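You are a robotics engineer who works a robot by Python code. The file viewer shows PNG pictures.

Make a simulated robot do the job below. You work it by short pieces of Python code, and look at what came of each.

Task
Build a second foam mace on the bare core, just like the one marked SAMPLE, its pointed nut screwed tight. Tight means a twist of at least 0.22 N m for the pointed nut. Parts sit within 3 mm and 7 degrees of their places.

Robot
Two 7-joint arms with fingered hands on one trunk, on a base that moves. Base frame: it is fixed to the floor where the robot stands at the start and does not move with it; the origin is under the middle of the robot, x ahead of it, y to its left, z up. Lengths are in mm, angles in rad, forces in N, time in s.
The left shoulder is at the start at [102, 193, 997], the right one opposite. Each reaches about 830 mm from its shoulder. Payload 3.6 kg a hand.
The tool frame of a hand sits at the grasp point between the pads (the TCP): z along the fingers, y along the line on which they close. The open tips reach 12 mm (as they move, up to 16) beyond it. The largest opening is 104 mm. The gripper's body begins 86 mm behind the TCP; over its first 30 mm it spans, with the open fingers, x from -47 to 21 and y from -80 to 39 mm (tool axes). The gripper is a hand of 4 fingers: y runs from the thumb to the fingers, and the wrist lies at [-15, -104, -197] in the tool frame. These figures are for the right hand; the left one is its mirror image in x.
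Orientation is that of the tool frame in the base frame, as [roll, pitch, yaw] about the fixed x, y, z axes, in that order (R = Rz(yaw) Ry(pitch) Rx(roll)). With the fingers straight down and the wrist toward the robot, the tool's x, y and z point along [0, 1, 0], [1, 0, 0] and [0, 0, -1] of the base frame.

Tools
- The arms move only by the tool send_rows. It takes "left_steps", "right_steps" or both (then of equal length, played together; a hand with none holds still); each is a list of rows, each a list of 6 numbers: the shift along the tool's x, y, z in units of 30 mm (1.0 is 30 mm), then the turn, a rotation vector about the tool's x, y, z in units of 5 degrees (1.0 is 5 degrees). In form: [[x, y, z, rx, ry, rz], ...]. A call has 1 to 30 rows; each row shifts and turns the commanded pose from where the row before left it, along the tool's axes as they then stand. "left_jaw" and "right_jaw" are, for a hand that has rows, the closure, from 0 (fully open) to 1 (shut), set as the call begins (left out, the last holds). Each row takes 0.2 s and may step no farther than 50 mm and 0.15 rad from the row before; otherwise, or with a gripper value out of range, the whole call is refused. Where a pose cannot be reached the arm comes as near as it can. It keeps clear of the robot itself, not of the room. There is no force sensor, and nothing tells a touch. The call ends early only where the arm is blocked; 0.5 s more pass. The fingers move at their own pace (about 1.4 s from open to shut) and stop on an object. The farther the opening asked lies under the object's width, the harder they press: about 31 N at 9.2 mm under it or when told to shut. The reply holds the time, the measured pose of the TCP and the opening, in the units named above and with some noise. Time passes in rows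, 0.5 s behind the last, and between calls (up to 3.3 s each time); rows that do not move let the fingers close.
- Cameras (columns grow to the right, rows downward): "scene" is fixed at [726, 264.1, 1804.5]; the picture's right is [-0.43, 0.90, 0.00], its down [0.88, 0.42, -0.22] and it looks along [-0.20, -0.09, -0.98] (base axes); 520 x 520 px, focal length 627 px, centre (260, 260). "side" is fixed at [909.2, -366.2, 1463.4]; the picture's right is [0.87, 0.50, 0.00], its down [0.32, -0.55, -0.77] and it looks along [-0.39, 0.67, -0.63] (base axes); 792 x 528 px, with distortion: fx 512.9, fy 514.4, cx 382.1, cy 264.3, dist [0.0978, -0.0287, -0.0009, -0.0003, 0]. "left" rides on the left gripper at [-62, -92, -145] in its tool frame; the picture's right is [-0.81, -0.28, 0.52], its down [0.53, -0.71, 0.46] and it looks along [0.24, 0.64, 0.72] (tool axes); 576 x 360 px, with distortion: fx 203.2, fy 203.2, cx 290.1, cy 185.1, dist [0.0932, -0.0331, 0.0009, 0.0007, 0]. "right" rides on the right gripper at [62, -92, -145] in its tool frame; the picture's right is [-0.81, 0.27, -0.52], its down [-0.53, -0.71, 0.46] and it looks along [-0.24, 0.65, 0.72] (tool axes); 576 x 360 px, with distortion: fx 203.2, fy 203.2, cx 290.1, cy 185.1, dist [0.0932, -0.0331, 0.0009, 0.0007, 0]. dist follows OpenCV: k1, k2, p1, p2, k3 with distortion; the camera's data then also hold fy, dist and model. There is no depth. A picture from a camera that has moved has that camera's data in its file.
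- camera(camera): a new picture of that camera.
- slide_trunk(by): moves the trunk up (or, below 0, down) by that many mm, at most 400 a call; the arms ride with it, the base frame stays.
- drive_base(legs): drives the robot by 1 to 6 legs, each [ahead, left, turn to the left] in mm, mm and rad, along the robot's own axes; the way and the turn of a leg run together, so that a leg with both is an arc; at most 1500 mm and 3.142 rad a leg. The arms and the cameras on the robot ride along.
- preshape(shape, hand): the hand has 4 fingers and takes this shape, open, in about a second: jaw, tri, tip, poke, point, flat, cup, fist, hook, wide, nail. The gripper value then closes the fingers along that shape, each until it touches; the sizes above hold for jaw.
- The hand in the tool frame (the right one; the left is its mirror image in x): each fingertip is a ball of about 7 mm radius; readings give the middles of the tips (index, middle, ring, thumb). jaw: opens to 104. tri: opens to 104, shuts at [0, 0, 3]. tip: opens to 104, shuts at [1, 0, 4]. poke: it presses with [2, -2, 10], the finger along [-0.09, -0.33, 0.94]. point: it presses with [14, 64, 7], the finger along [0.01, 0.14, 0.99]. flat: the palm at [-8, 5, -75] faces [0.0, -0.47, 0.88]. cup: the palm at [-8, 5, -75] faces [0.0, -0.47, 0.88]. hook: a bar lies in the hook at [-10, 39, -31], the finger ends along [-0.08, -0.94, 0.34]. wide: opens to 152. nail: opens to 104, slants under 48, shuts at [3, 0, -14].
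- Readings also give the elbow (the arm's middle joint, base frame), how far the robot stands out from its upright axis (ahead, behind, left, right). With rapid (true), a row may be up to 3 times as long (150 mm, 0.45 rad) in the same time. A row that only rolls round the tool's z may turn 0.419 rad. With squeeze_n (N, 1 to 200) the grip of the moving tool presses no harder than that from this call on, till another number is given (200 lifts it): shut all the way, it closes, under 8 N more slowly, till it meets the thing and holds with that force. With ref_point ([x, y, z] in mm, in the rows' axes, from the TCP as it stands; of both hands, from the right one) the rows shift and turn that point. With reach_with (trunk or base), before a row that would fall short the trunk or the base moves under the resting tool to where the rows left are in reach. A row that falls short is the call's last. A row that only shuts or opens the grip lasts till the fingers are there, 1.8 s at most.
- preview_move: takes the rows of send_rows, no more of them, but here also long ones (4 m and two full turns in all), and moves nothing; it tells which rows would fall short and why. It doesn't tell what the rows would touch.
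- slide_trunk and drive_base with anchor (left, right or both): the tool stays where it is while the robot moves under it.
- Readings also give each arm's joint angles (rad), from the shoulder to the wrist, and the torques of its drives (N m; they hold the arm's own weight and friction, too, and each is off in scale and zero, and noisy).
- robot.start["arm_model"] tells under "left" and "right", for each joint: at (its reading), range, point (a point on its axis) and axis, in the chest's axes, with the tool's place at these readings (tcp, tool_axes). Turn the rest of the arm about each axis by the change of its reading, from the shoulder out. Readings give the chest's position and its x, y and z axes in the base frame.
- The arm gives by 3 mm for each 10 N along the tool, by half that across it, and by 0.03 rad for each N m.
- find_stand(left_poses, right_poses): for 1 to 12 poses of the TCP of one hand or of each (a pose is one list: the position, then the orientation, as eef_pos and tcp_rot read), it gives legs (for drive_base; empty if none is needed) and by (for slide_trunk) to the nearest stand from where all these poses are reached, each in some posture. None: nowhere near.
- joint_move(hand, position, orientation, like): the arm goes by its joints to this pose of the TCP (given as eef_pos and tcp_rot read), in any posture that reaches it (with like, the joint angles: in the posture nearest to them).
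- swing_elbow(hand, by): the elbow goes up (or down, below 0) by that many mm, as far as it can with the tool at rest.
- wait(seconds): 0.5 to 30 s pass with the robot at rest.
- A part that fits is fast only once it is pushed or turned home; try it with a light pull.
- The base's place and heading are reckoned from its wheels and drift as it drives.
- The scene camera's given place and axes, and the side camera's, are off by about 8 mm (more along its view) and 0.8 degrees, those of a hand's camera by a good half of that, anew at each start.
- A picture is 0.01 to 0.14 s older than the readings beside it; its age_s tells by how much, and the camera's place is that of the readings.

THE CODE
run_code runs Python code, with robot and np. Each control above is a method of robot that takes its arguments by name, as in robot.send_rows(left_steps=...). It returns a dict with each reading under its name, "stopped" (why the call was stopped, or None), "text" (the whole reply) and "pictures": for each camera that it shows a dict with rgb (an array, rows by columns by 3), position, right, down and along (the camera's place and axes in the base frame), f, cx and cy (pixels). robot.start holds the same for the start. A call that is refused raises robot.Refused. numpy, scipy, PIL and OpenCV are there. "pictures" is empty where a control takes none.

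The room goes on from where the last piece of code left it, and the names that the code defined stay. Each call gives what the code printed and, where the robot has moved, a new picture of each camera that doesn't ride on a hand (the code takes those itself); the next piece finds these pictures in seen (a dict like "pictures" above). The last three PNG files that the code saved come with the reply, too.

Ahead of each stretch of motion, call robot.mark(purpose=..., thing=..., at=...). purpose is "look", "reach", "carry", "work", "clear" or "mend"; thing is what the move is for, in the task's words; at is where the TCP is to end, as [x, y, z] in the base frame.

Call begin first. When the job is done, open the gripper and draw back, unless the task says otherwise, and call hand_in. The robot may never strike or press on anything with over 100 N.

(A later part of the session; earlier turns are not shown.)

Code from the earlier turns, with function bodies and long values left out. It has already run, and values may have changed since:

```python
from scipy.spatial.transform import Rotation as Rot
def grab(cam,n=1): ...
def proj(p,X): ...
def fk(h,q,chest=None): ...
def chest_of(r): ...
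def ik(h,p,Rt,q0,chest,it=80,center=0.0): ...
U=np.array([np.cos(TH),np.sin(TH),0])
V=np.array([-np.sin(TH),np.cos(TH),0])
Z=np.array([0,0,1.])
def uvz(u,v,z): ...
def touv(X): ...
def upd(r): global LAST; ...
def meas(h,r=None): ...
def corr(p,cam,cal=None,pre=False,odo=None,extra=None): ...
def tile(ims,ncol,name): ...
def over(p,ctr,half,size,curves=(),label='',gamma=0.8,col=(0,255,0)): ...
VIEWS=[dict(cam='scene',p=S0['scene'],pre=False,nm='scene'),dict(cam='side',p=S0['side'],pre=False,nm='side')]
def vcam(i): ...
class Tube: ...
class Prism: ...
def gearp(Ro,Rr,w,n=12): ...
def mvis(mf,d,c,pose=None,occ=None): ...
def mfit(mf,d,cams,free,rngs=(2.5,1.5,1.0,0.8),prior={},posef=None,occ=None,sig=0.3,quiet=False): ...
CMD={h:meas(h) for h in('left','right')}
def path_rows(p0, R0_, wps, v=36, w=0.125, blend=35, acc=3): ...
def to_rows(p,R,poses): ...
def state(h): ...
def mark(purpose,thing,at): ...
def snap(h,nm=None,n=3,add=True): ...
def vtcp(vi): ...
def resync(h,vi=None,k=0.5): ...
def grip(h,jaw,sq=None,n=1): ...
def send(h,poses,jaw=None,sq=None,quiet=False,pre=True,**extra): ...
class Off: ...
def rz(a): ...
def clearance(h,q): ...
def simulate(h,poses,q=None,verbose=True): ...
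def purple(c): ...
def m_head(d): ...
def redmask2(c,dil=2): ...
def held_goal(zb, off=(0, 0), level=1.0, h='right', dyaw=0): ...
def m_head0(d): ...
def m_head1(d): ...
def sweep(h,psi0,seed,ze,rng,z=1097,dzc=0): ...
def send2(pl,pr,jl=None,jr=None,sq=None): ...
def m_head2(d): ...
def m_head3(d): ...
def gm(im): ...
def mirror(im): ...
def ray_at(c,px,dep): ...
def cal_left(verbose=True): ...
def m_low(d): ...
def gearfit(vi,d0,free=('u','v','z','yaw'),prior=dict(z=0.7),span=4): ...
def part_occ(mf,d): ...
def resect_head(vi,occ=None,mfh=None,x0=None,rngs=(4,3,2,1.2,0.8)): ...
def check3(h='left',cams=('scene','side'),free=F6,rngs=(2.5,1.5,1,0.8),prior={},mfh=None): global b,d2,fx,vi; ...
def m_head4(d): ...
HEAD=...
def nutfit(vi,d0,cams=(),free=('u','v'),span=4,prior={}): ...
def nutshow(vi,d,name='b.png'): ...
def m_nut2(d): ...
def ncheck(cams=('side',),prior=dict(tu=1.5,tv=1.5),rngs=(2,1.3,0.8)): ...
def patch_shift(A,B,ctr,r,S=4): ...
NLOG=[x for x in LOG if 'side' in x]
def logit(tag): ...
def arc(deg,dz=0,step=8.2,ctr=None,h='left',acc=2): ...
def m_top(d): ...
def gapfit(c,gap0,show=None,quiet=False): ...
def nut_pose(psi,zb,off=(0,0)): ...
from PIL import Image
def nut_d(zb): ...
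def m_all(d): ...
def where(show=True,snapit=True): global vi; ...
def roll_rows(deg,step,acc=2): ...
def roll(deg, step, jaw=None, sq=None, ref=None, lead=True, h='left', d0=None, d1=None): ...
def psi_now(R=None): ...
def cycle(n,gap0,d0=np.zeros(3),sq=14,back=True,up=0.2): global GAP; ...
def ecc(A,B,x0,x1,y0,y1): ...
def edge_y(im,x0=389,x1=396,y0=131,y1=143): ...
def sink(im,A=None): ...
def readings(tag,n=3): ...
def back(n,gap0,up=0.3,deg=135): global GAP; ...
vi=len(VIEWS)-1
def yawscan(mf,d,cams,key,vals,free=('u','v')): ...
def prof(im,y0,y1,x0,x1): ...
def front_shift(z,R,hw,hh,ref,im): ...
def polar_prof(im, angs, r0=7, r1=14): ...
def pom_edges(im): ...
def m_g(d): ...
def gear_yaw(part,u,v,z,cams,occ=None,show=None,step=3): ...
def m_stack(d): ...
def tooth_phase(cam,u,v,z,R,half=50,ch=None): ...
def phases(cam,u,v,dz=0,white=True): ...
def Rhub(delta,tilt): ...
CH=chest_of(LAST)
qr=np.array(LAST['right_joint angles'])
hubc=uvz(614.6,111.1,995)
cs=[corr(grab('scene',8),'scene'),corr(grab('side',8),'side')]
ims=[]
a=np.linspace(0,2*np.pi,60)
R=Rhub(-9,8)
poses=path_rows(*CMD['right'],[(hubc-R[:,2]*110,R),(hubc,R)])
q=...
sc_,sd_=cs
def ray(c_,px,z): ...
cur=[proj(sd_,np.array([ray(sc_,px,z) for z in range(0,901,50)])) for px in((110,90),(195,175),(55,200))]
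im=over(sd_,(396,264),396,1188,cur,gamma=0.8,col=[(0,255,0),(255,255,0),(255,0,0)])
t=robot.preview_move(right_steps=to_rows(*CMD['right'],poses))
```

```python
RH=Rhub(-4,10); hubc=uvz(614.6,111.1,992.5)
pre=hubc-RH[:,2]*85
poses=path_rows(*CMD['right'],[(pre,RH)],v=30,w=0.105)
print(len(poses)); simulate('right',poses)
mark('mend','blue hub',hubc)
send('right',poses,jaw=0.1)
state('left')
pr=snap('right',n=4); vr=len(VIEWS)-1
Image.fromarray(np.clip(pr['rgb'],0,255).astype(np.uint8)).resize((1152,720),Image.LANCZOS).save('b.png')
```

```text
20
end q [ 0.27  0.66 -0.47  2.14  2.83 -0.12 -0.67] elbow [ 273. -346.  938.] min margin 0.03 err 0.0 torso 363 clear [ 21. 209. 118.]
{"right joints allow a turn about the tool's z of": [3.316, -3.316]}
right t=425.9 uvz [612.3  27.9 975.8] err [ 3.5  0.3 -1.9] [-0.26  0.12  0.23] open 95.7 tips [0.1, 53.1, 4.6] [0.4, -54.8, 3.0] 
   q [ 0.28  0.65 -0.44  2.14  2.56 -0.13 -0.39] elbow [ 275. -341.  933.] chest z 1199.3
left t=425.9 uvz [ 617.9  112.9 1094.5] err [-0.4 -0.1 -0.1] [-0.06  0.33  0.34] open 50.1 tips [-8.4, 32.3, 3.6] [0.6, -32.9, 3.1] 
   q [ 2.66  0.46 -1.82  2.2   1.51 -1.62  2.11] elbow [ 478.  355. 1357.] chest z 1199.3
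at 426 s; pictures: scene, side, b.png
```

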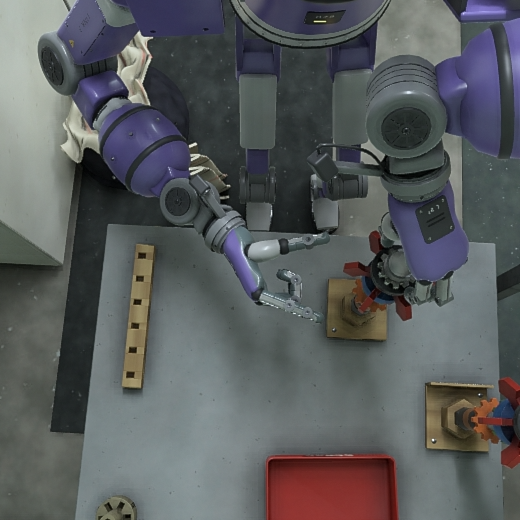

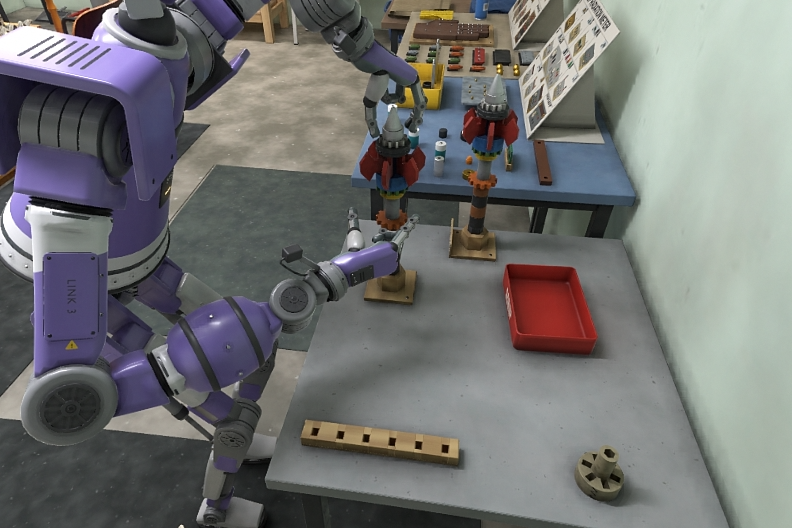

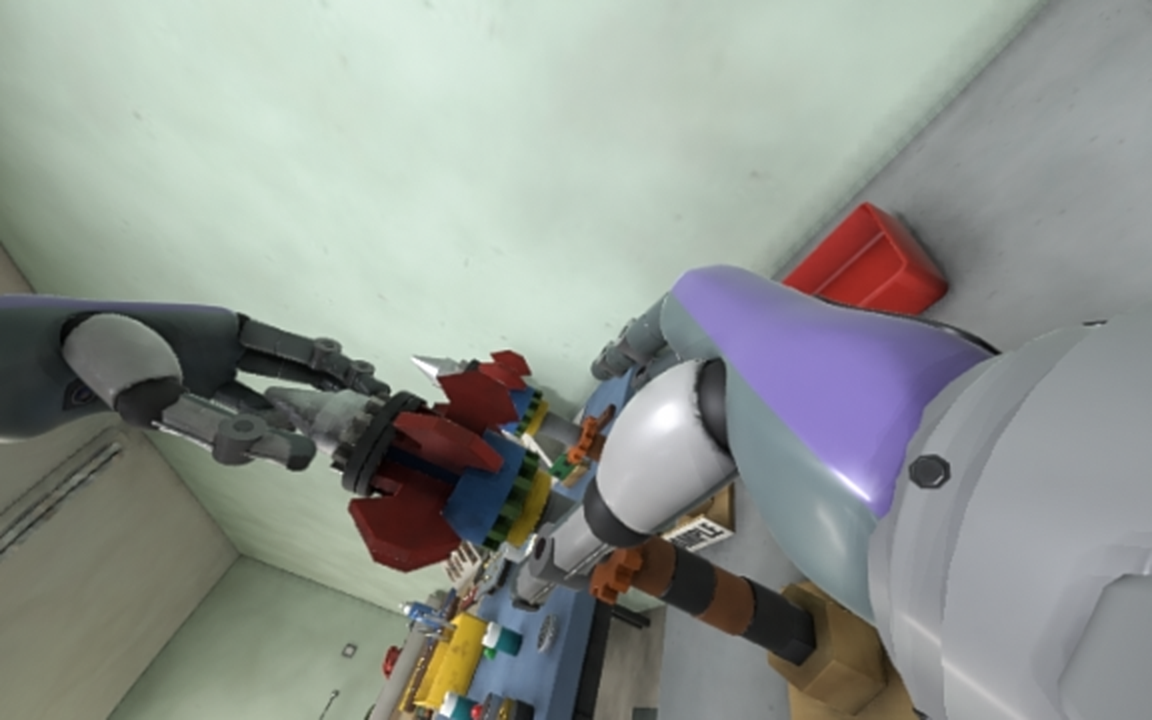

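```python
def m_full(d): return m_all(d)+[Tube(-143,-93.5,13.2),Tube(-93.5,-81.5,21.6),Off(Prism(gearp(29.3,24.7,6.5),-81.4,-71,ne=1,nv=1),[0,0,0],rz(-6.5-d['yaw'])),Tube(-258,-153,16.3,ns=12)]
def where_r(vr,half=90):
    resect_head(vr,None,m_full)
    t,R=vtcp(vr); print('true tcp',touv(t).round(2),'cmd',touv(CMD['right'][0]).round(2),'meas',touv(meas('right')[0]).round(2),'dR true-cmd',touv(np.degrees(Rot.from_matrix(R@CMD['right'][1].T).as_rotvec())).round(2))
    c_=vcam(vr); x=mvis(m_full,HEAD,c_); X=uvz(614.6,111.1,1020); return over(c_,proj(c_,X)[0],half,640,[x[2][x[4]]],gamma=0.75)
ims=[where_r(vr)]
cs=[corr(grab('scene',8),'scene'),corr(grab('side',8),'side')]
t,R=vtcp(vr)
for c_ in cs:
    cur=[proj(c_,t+np.c_[np.full(60,x),29.8*np.cos(a),3+29.8*np.sin(a)]@R.T) for x in (0,-11)]+[proj(c_,t+np.array(LAST['right_fingertips'])@R.T)]
    X=t-R[:,2]*25; ims.append(over(c_,proj(c_,X)[0],80*c_['f']/np.linalg.norm(c_['position']-X),640,cur,gamma=0.7,col=[(0,255,0),(255,255,0),(255,0,0),(0,255,255)]))
tile(ims,3,'a.png')
```

```text
resect [-0.16  1.32  1.49 -0.1   0.43  0.27] score 296 of 531
true tcp [611.08  27.97 975.34] cmd [608.76  27.6  977.74] meas [612.29  27.91 975.8 ] dR true-cmd [-0.3   0.1   0.28]
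at 426 s; pictures: a.png
```

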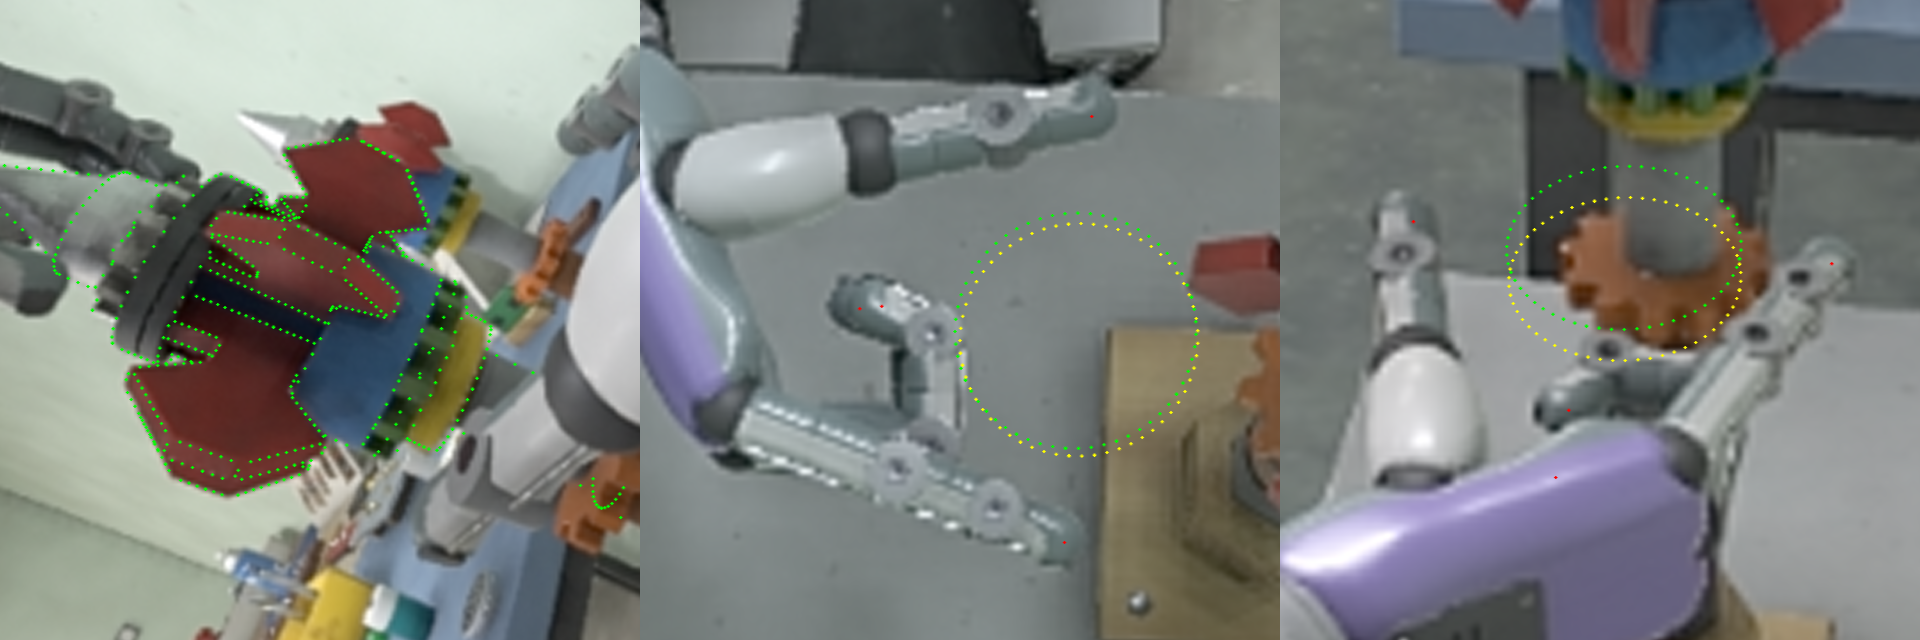

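```python
resync('right',vr,1.0)
HC=np.array([0,-0.9,7.0]); axp=uvz(614.6,111.3,994)
tgt=axp-RH@HC
poses=path_rows(*CMD['right'],[(tgt,RH)],v=20,w=0.1,acc=2); print(len(poses))
mark('mend','blue hub',tgt)
send('right',poses,jaw=0.2)
pr=snap('right',n=4); vr=len(VIEWS)-1
ims=[where_r(vr,110)]
t,R=vtcp(vr); print('axis in tool',(R.T@(axp-t)).round(1))
cs=[corr(grab('scene',8),'scene'),corr(grab('side',8),'side')]
for c_ in cs:
    cur=[proj(c_,t+np.array(LAST['right_fingertips'])@R.T)]
    X=t; ims.append(over(c_,proj(c_,X)[0],75*c_['f']/np.linalg.norm(c_['position']-X),640,cur,gamma=0.7))
tile(ims,3,'a.png')
```

```text
5
{"right joints allow a turn about the tool's z of": [3.316, -3.316]}
right t=427.2 uvz [615.6 103.8 992.8] err [ 0.6 -0.5  0. ] [ 0.31  0.11 -0.22] open 83.3 tips [-0.2, 49.0, 3.9] [0.1, -49.8, 3.2] 
   q [ 0.48  0.54 -0.71  2.14  2.48  0.11 -0.39] elbow [ 316. -306.  911.] chest z 1199.3
resect [-0.68  0.68  0.8   0.11 -0.25 -1.11] score 228 of 412
true tcp [614.08 104.4  992.39] cmd [615.02 104.36 992.78] meas [615.59 103.83 992.8 ] dR true-cmd [ 0.22  0.17 -0.25]
axis in tool [0.4 0.  7.1]
at 427 s; pictures: scene, side, a.png
```

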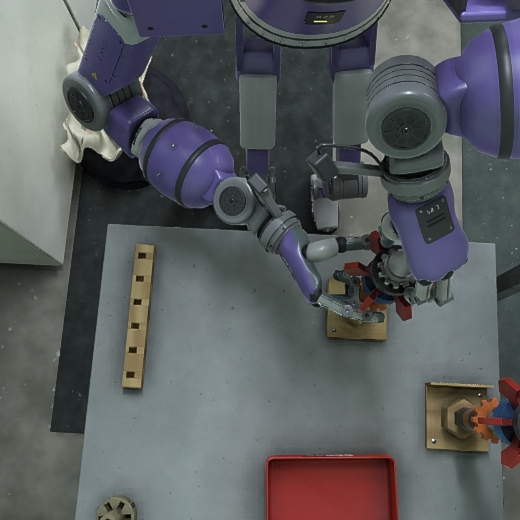

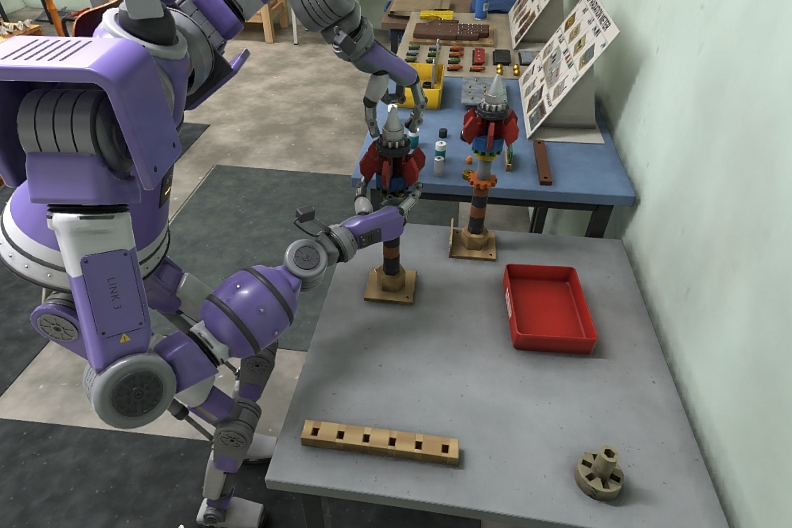

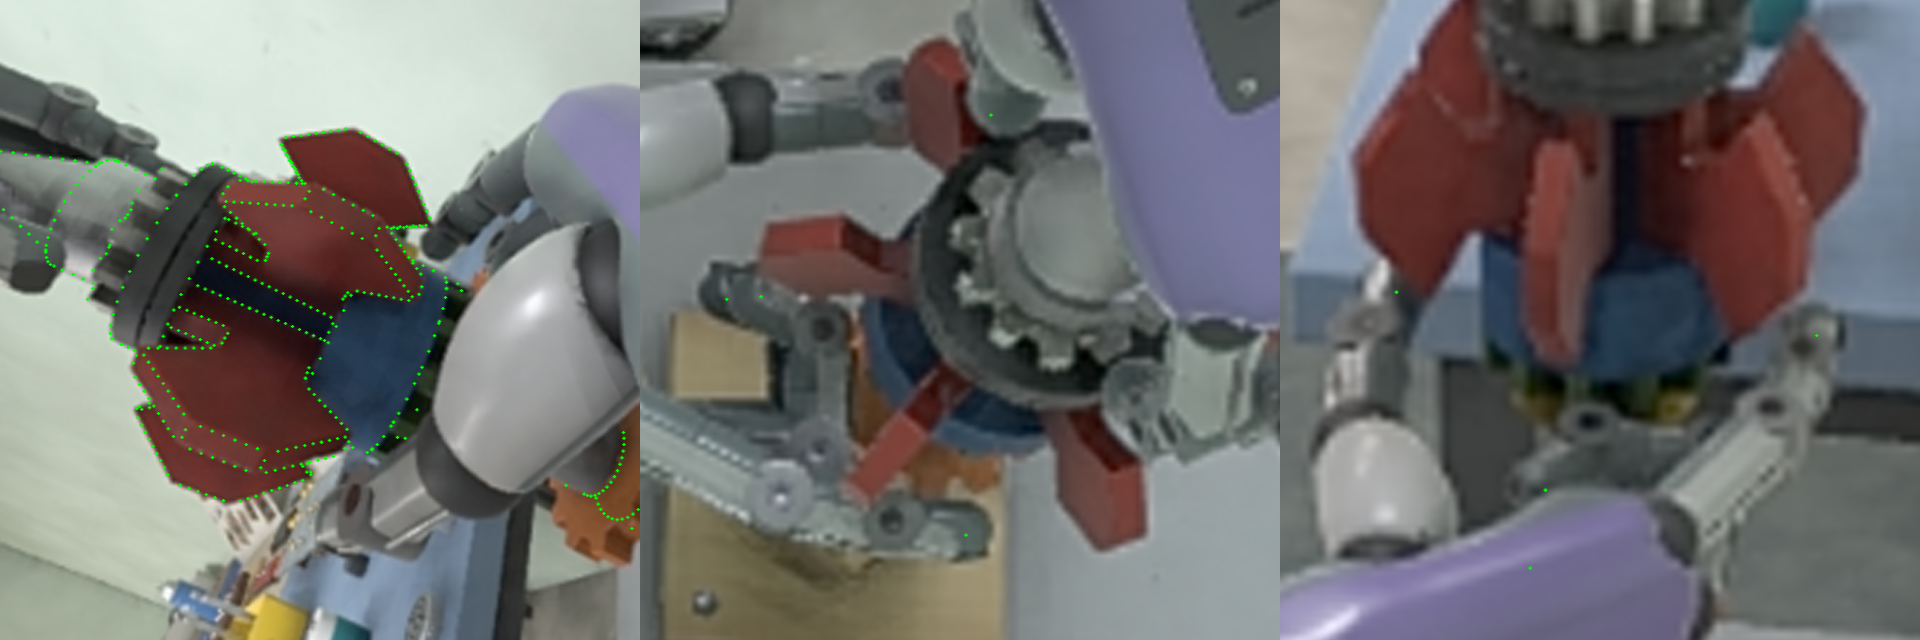

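```python
L0=grab('left',12)
mark('mend','blue hub',tgt)
grip('right',1.0,12); print(LAST['right_joint torques'])
pl=arc(8.2,0,step=4,ctr=axp,h='right',acc=1); print(len(pl))
send('right',pl); print(LAST['right_joint torques'])
def head_now(show=None,y0=None):
    global cs
    cs=[corr(grab('scene',12),'scene'),corr(grab('side',12),'side')]; cs=[dict(c_,mask=purple(c_)) for c_ in cs]
    d=yawscan(m_head2,dict(HEAD),cs,'yaw',range(19,36,2)); d=mfit(m_head2,d,cs,['u','v','yaw'],rngs=(1.3,0.8),quiet=True); print({k:round(d[k],2) for k in('u','v','yaw')})
    print(phases(cs[1],d['u']-0.3,d['v']+0.4))
    if show is not None:
        for c_ in cs:
            x=mvis(m_head2,d,c_); X=uvz(614.5,111.3,1040); show.append(over(c_,proj(c_,X)[0],85*c_['f']/np.linalg.norm(c_['position']-X),640,[x[2][x[4]]],gamma=0.75))
    return d
ims=[]; d=head_now(ims)
L1=grab('left',12); cv=vcam(vi); X=uvz(614.5,111.3,1088)
pr=snap('right',n=4); vr=len(VIEWS)-1; HEAD['yaw']=d['yaw']
ims.append(where_r(vr,110))
ims+=[over(dict(cv,rgb=L['rgb']),proj(cv,X)[0],45,640,[],gamma=0.8) for L in(L0,L1)]
tile(ims,3,'a.png')
```

```text
right t=429.1 uvz [615.7 103.5 992.8] err [ 0.6 -0.9  0. ] [ 0.25  0.11 -0.22] open 52.9 tips [-0.4, 31.5, 4.7] [-0.6, -35.8, 2.9] 
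   q [ 0.48  0.54 -0.71  2.14  2.48  0.11 -0.39] elbow [ 319. -309.  913.] chest z 1199.3
[4.54, 1.17, 1.71, 6.99, -0.06, -0.57, -0.13]
3
{"right joints allow a turn about the tool's z of": [3.316, -3.142]}
right t=430.2 uvz [615.9 103.7 992.6] err [-0.1 -0.8 -0.2] [ 0.02 -0.16 -0.48] open 52.2 tips [-0.4, 31.5, 4.7] [-0.6, -35.8, 2.9] 
   q [ 0.6   0.62 -0.76  2.08  2.54 -0.02 -0.32] elbow [ 348. -323.  928.] chest z 1199.3
[5.14, 1.35, 2.83, 6.62, -0.06, -0.8, -0.07]
[(19, 321), (21, 290), (23, 290), (25, 310), (27, 388), (29, 478), (31, 337), (33, 291), (35, 277)]
{'u': 612.57, 'v': 111.42, 'yaw': 28.68}
orange -10.8 (0.01) green 3.3 (0.25) white -0.5 (0.25)
resect [-0.28 -1.36  1.18 -0.25  1.26  2.23] score 220 of 398
true tcp [617.81 104.26 992.9 ] cmd [616.   104.49 992.78] meas [615.87 103.71 992.6 ] dR true-cmd [ 0.11 -0.11 -0.51]
at 430 s; pictures: scene, side, a.png
```

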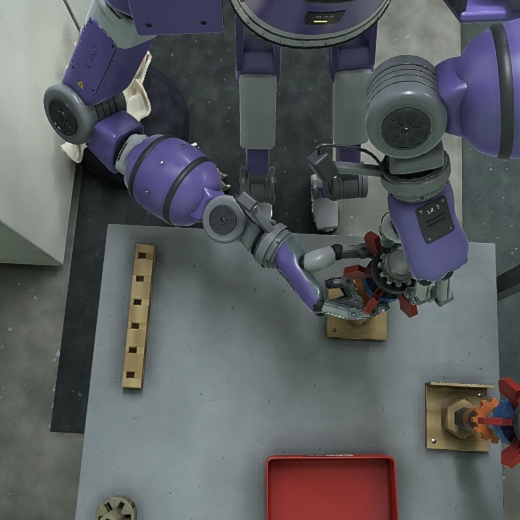

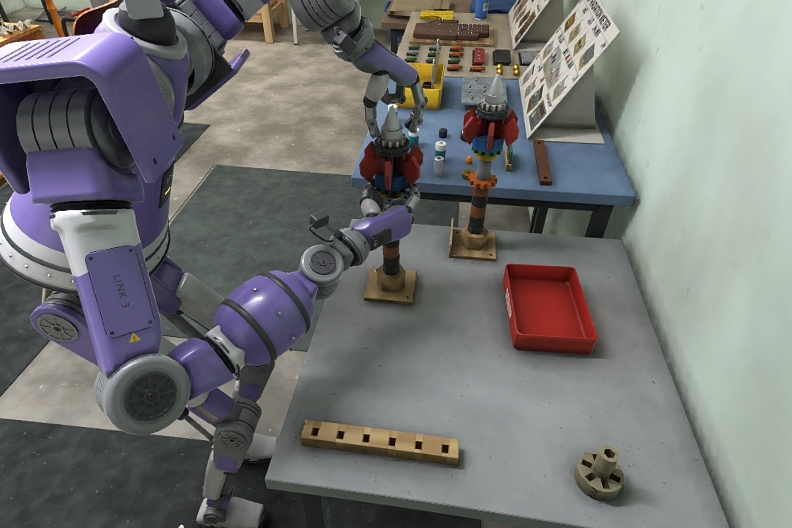

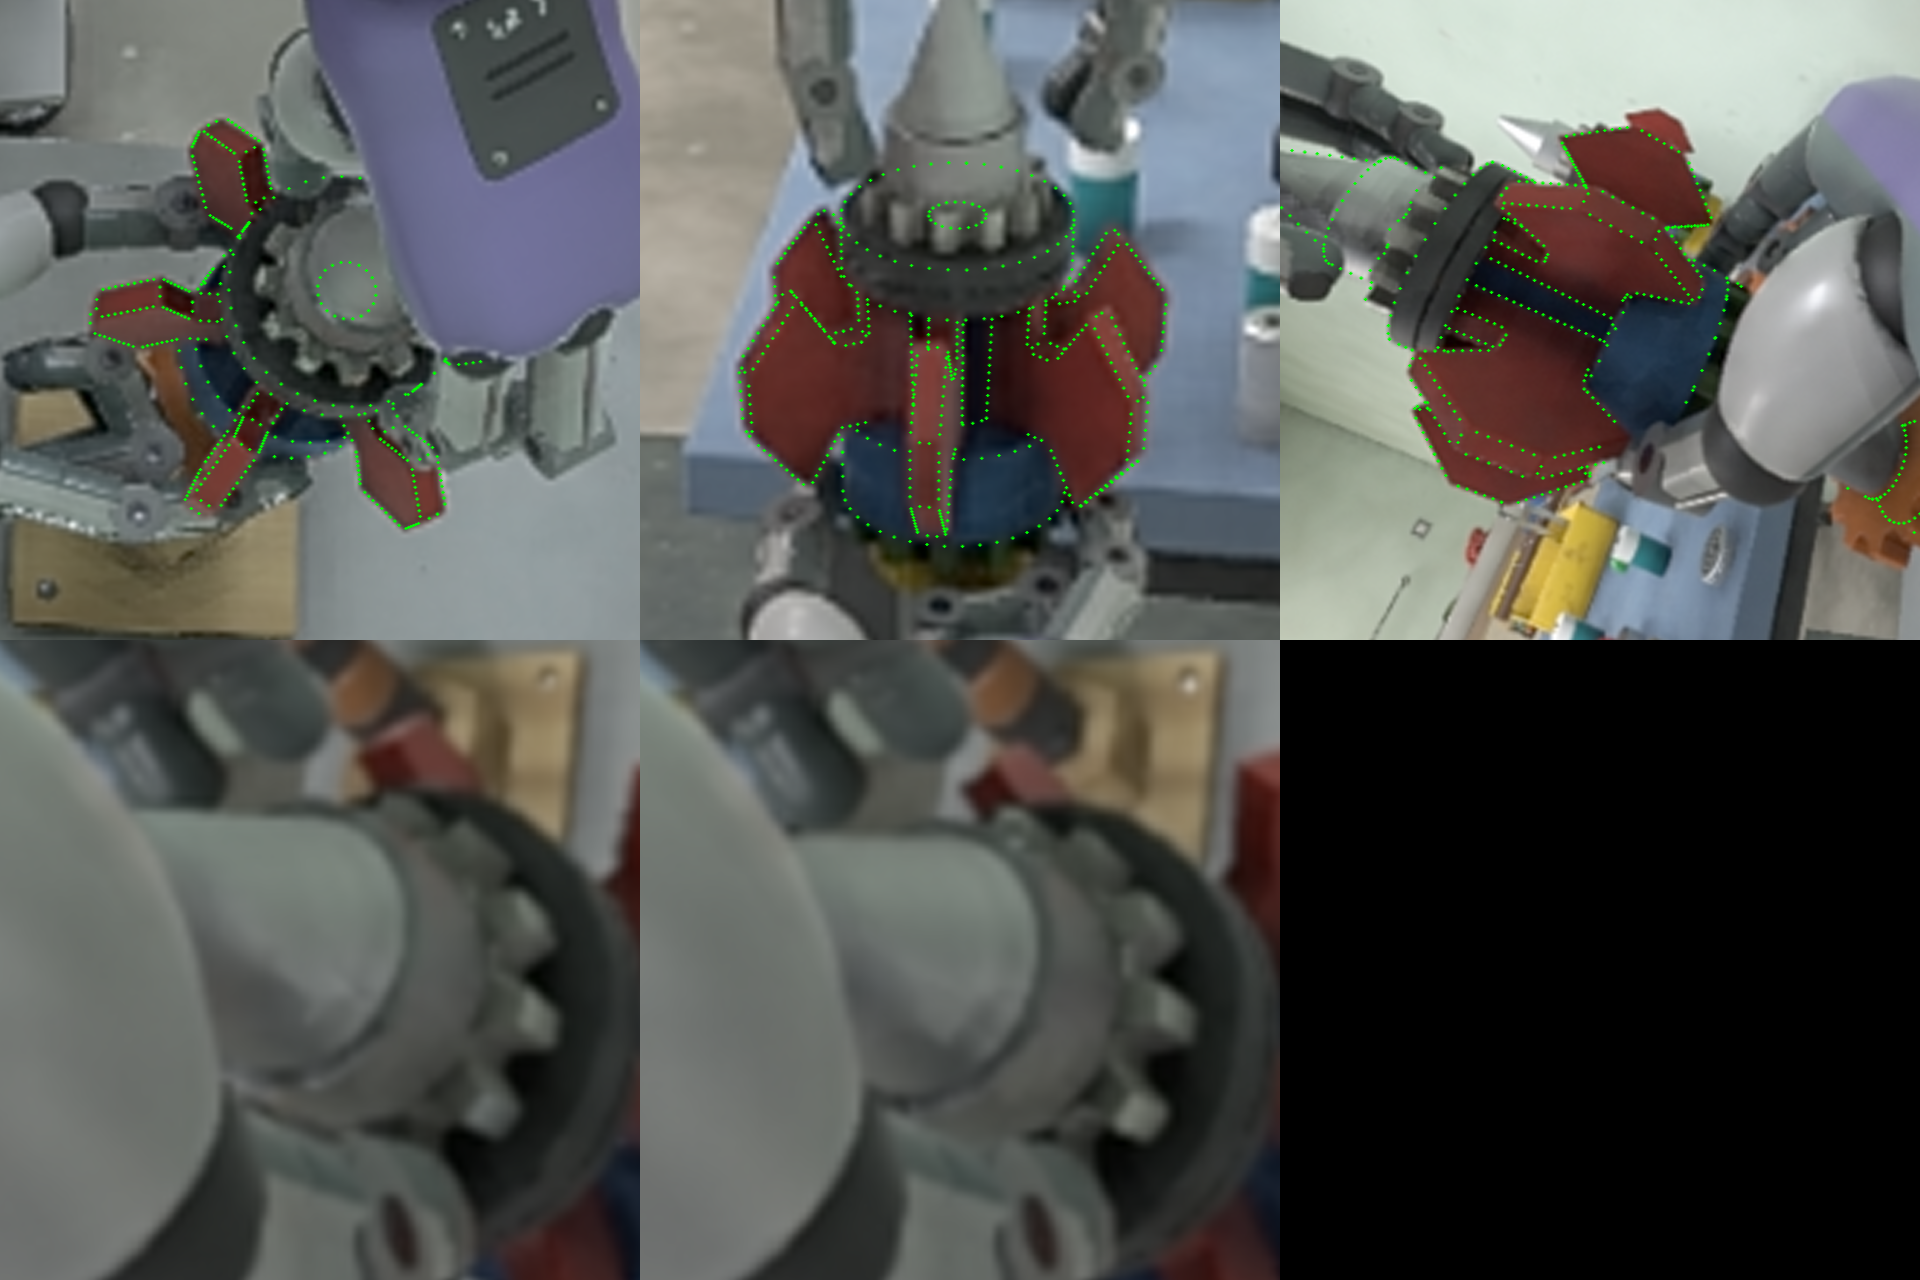

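```python
mark('work','pointed nut',CMD['left'][0])
send2([(CMD['left'][0]+uvz(-0.6,-0.2,-0.9),CMD['left'][1])],[(CMD['right'][0]+uvz(1.7,-0.2,0),CMD['right'][1])])
grip('left',1.0,17); print(LAST['left_joint torques'],LAST['left_fingertips'])
T0=np.array(LAST['left_joint torques']); La=grab('left',12); Ra=grab('right',8); Sa=grab('side',8)
roll(-40,8,lead=False); print(LAST['left_fingertips'],LAST['right_joint torques'])
readings('t1',2)
Lb=grab('left',12); Rb=grab('right',8)
ims=[]; d=head_now(ims)
X=uvz(614.5,111.3,1088); cr_=vcam(vr)
ims=ims[1:]+[over(dict(cv,rgb=L['rgb']),proj(cv,X)[0],45,640,[],gamma=0.8) for L in(La,Lb)]+[over(dict(cr_,rgb=L['rgb']),proj(cr_,X)[0],45,640,[],gamma=0.8) for L in(Ra,Rb)]
tile(ims,3,'a.png')
```

```text
every row is in reach
left fingertips at the last pose, as now bent (base frame): [[552.0, 361.0, 1090.0], [539.0, 371.0, 1090.0], [503.0, 350.0, 1150.0], [507.0, 314.0, 1091.0]]
right fingertips at the last pose, as now bent (base frame): [[558.0, 350.0, 994.0], [555.0, 281.0, 974.0], [554.0, 276.0
None
left t=430.9 uvz [ 616.6  112.9 1093.4] err [-1.1  0.1 -0.3] [-0.06  0.33  0.34] open 50.1 tips [-8.4, 32.3, 3.6] [0.6, -32.9, 3.1] 
   q [ 2.66  0.46 -1.83  2.2   1.5  -1.62  2.11] elbow [ 479.  351. 1357.] chest z 1199.3
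right t=430.9 uvz [618.6 103.2 993.3] err [ 0.9 -1.1  0.5] [ 0.13 -0.04 -0.47] open 52.2 tips [-0.4, 31.5, 4.7] [-0.6, -35.8, 2.9] 
   q [ 0.6   0.62 -0.76  2.07  2.54 -0.02 -0.32] elbow [ 349. -320.  928.] chest z 1199.3
left t=432.6 uvz [ 616.8  112.2 1095.7] err [-1.  -0.6  2. ] [-0.12  0.1   0.34] open 26.3 tips [-8.2, 15.4, 2.9] [0.4, -18.1, 2.2] 
   q [ 2.66  0.46 -1.82  2.2   1.5  -1.62  2.11] elbow [ 479.  354. 1355.] chest z 1199.4
[8.81, 0.31, 3.9, -0.33, -0.09, 0.12, -0.04] [[-8.2, 15.4, 2.9], [9.0, 20.1, 3.5], [24.7, -7.7, -60.1], [0.4, -18.1, 2.2]]
left t=440.1 uvz [ 622.1  111.  1094.8] err [ 3.8 -0.7  1.1] [-0.35 -0.03  0.63] open 0.2 tips [-6.7, -2.8, -0.5] [0.1, 15.3, -6.0] 
   q [ 2.59  0.73 -1.79  2.3   1.35 -1.26  1.4 ] elbow [ 452.  424. 1321.] chest z 1200.8
   tq [10.01, -1.49, 6.29, 2.1, 1.02, 0.56, 0.01]
[[-6.7, -2.8, -0.5], [10.4, 0.6, -0.4], [24.5, -4.8, -64.7], [0.1, 15.3, -6.0]] [7.59, -1.11, 3.13, 8.62, 0.05, -0.6, -0.11]
t1 tq [ 9.43 -2.15  5.89  2.29  1.3   0.95  0.05] sd [0.57 0.47 0.28 0.21 0.21 0.31 0.03] turn err [0.63 0.52 0.75]
[(19, 200), (21, 213), (23, 223), (25, 203), (27, 203), (29, 208), (31, 207), (33, 194), (35, 179)]
{'u': 614.42, 'v': 110.54, 'yaw': 22.87}
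orange -10.1 (0.00) green 7.2 (0.01) white 8.7 (0.02)
at 451 s; pictures: scene, side, a.png
```

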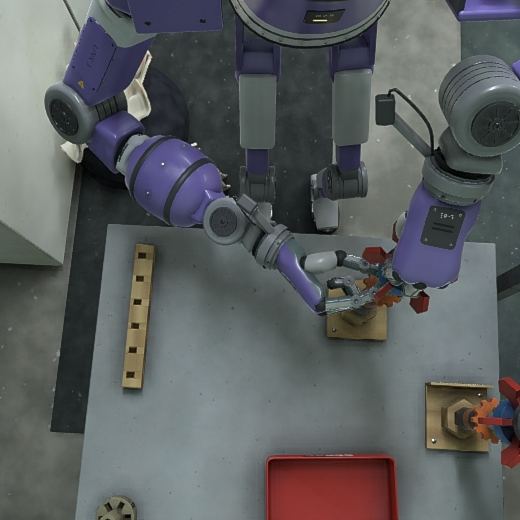

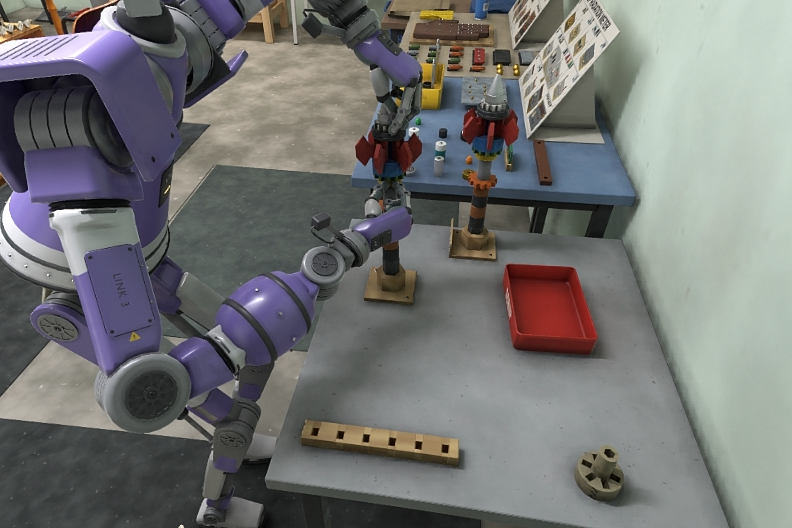

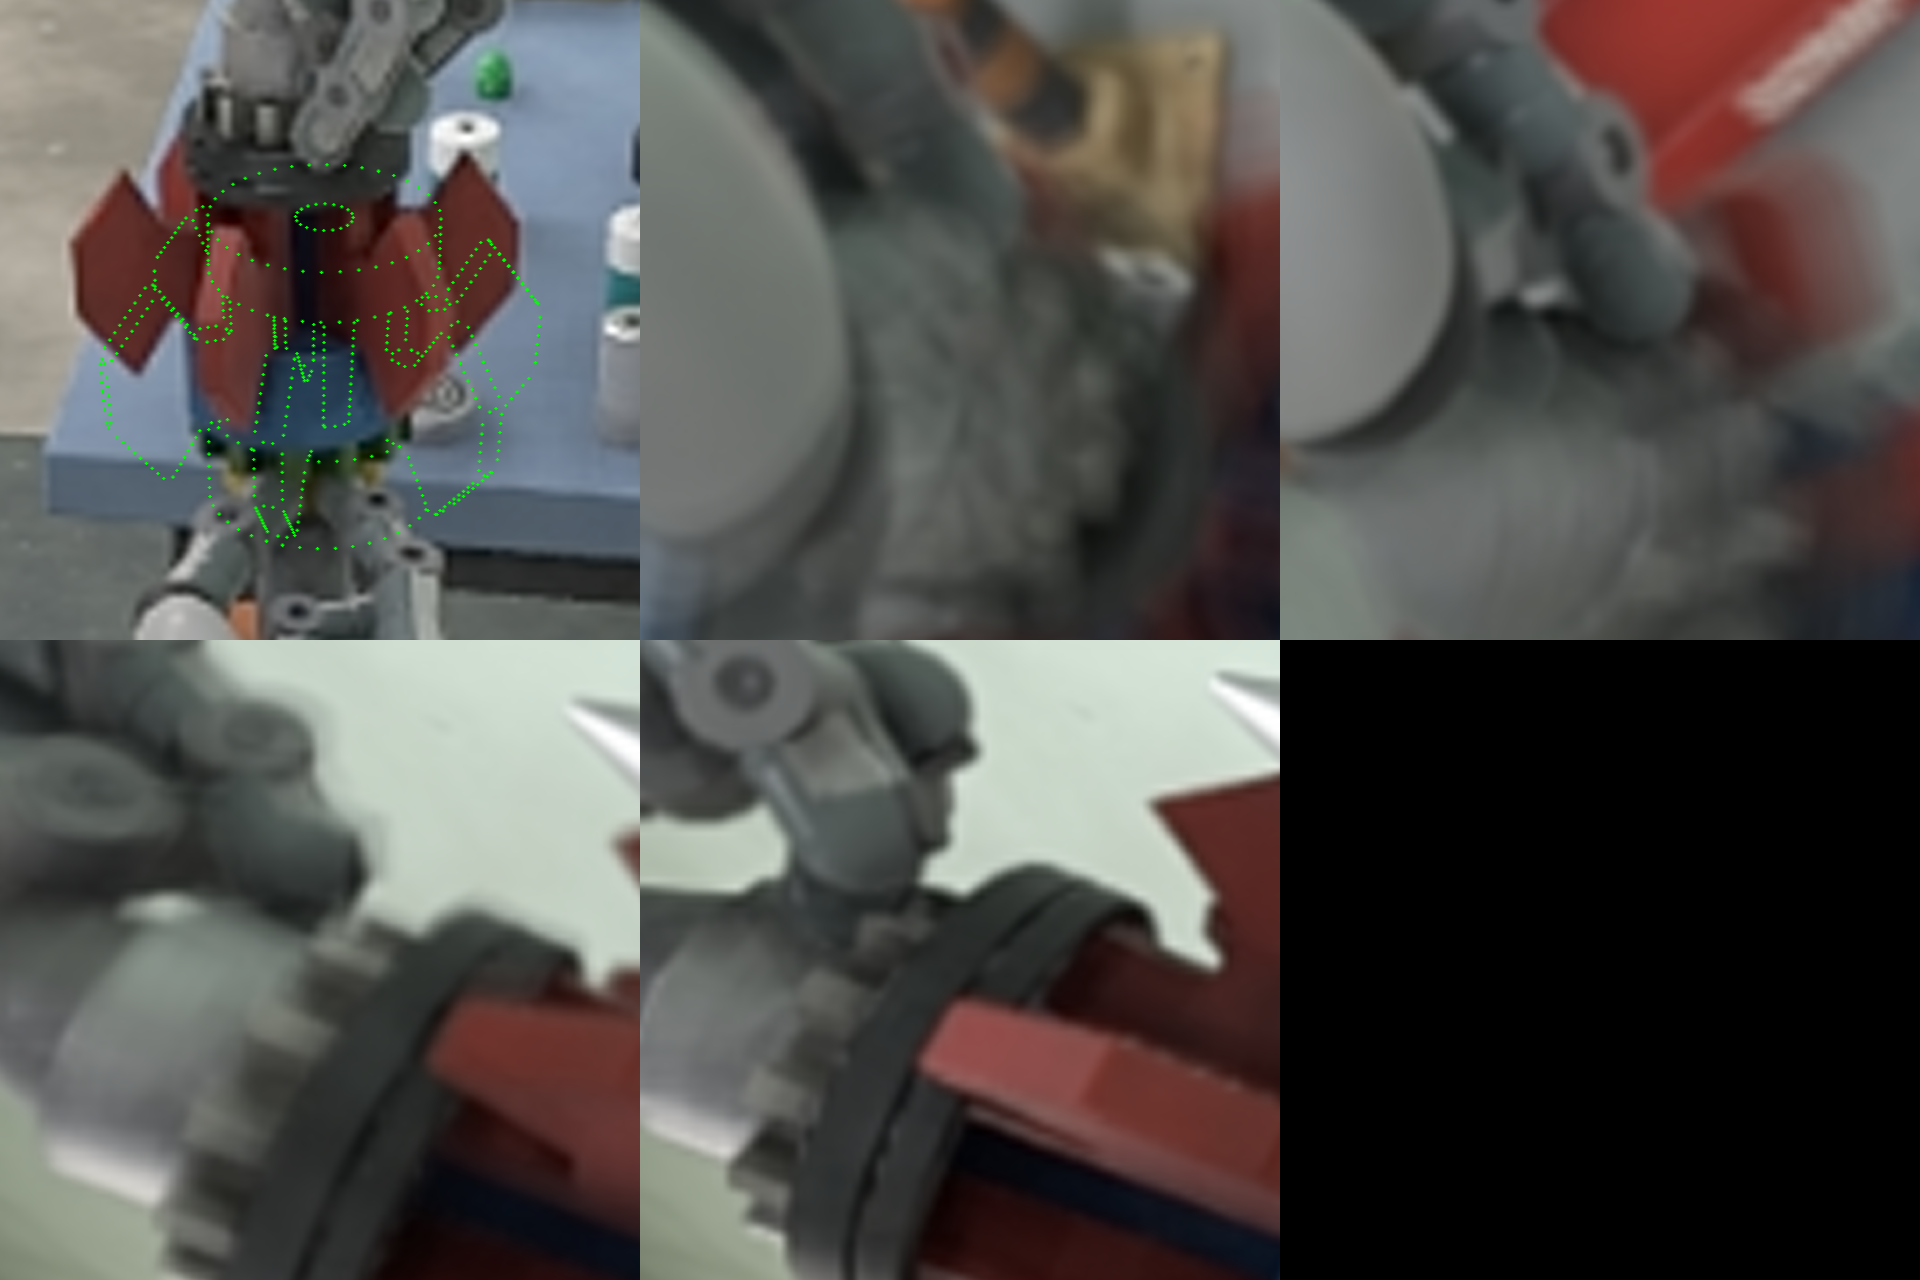

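```python
upd(robot.wait(seconds=0.5)); state('left'); state('right'); print(LAST['left_joint torques'],LAST['right_joint torques'],LAST['left_fingertips'],LAST['right_fingertips'])
cs=[corr(grab('scene',2),'scene'),corr(grab('side',2),'side')]; pr=snap('right',n=1); vr=len(VIEWS)-1; pL=snap('left',n=1); vi=len(VIEWS)-1
sd_=cs[1]
ims=[over(sd_,proj(sd_,uvz(614.5,111.3,z))[0],55,640,[],gamma=0.65) for z in(1085,960,800)]
ims+=[over(cs[0],proj(cs[0],uvz(614.5,111.3,z))[0],h,640,[],gamma=0.65) for z,h in((1040,70),(790,35))]
ims+=[over(dict(sd_,rgb=NLOG[-1]['side']['rgb']),proj(sd_,uvz(614.5,111.3,800))[0],55,640,[],gamma=0.65)]
tile(ims,3,'a.png')
tile([np.array(Image.fromarray(np.clip(255*(p_['rgb']/255)**0.75,0,255).astype(np.uint8)).resize((1440,900),Image.LANCZOS)) for p_ in(pr,pL)],1,'b.png')
```

```text
left t=455.0 uvz [ 619.4  106.3 1099.1] err [ 1.2 -5.3  5.4] [-0.73 -0.2  -0.11] open 0.2 tips [-9.9, -0.9, 2.1] [-0.7, 17.1, -6.7] 
   q [ 2.59  0.73 -1.78  2.3   1.36 -1.25  1.4 ] elbow [ 452.  423. 1322.] chest z 1201.1
right t=455.0 uvz [614.5 106.9 989.2] err [-3.2  2.6 -3.6] [-0.01  0.25  0.64] open 11.7 tips [1.7, 7.6, 3.4] [2.4, -9.8, 1.7] 
   q [ 0.6   0.61 -0.76  2.06  2.54 -0.04 -0.32] elbow [ 349. -324.  929.] chest z 1201.1
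[7.27, 0.86, 0.17, 0.83, 0.79, -2.37, -0.35] [8.0, 1.57, 7.82, 7.69, 0.08, 0.53, 0.14] [[-9.9, -0.9, 2.1], [10.3, -4.7, -4.6], [24.5, -4.8, -64.7], [-0.7, 17.1, -6.7]] [[1.7, 7.6, 3.4], [-7.6, -2.5, -59.7], [-26.2, -4.0, -66.0], [2.4, -9.8, 1.7]]
at 457 s; pictures: scene, side, a.png, b.png
```

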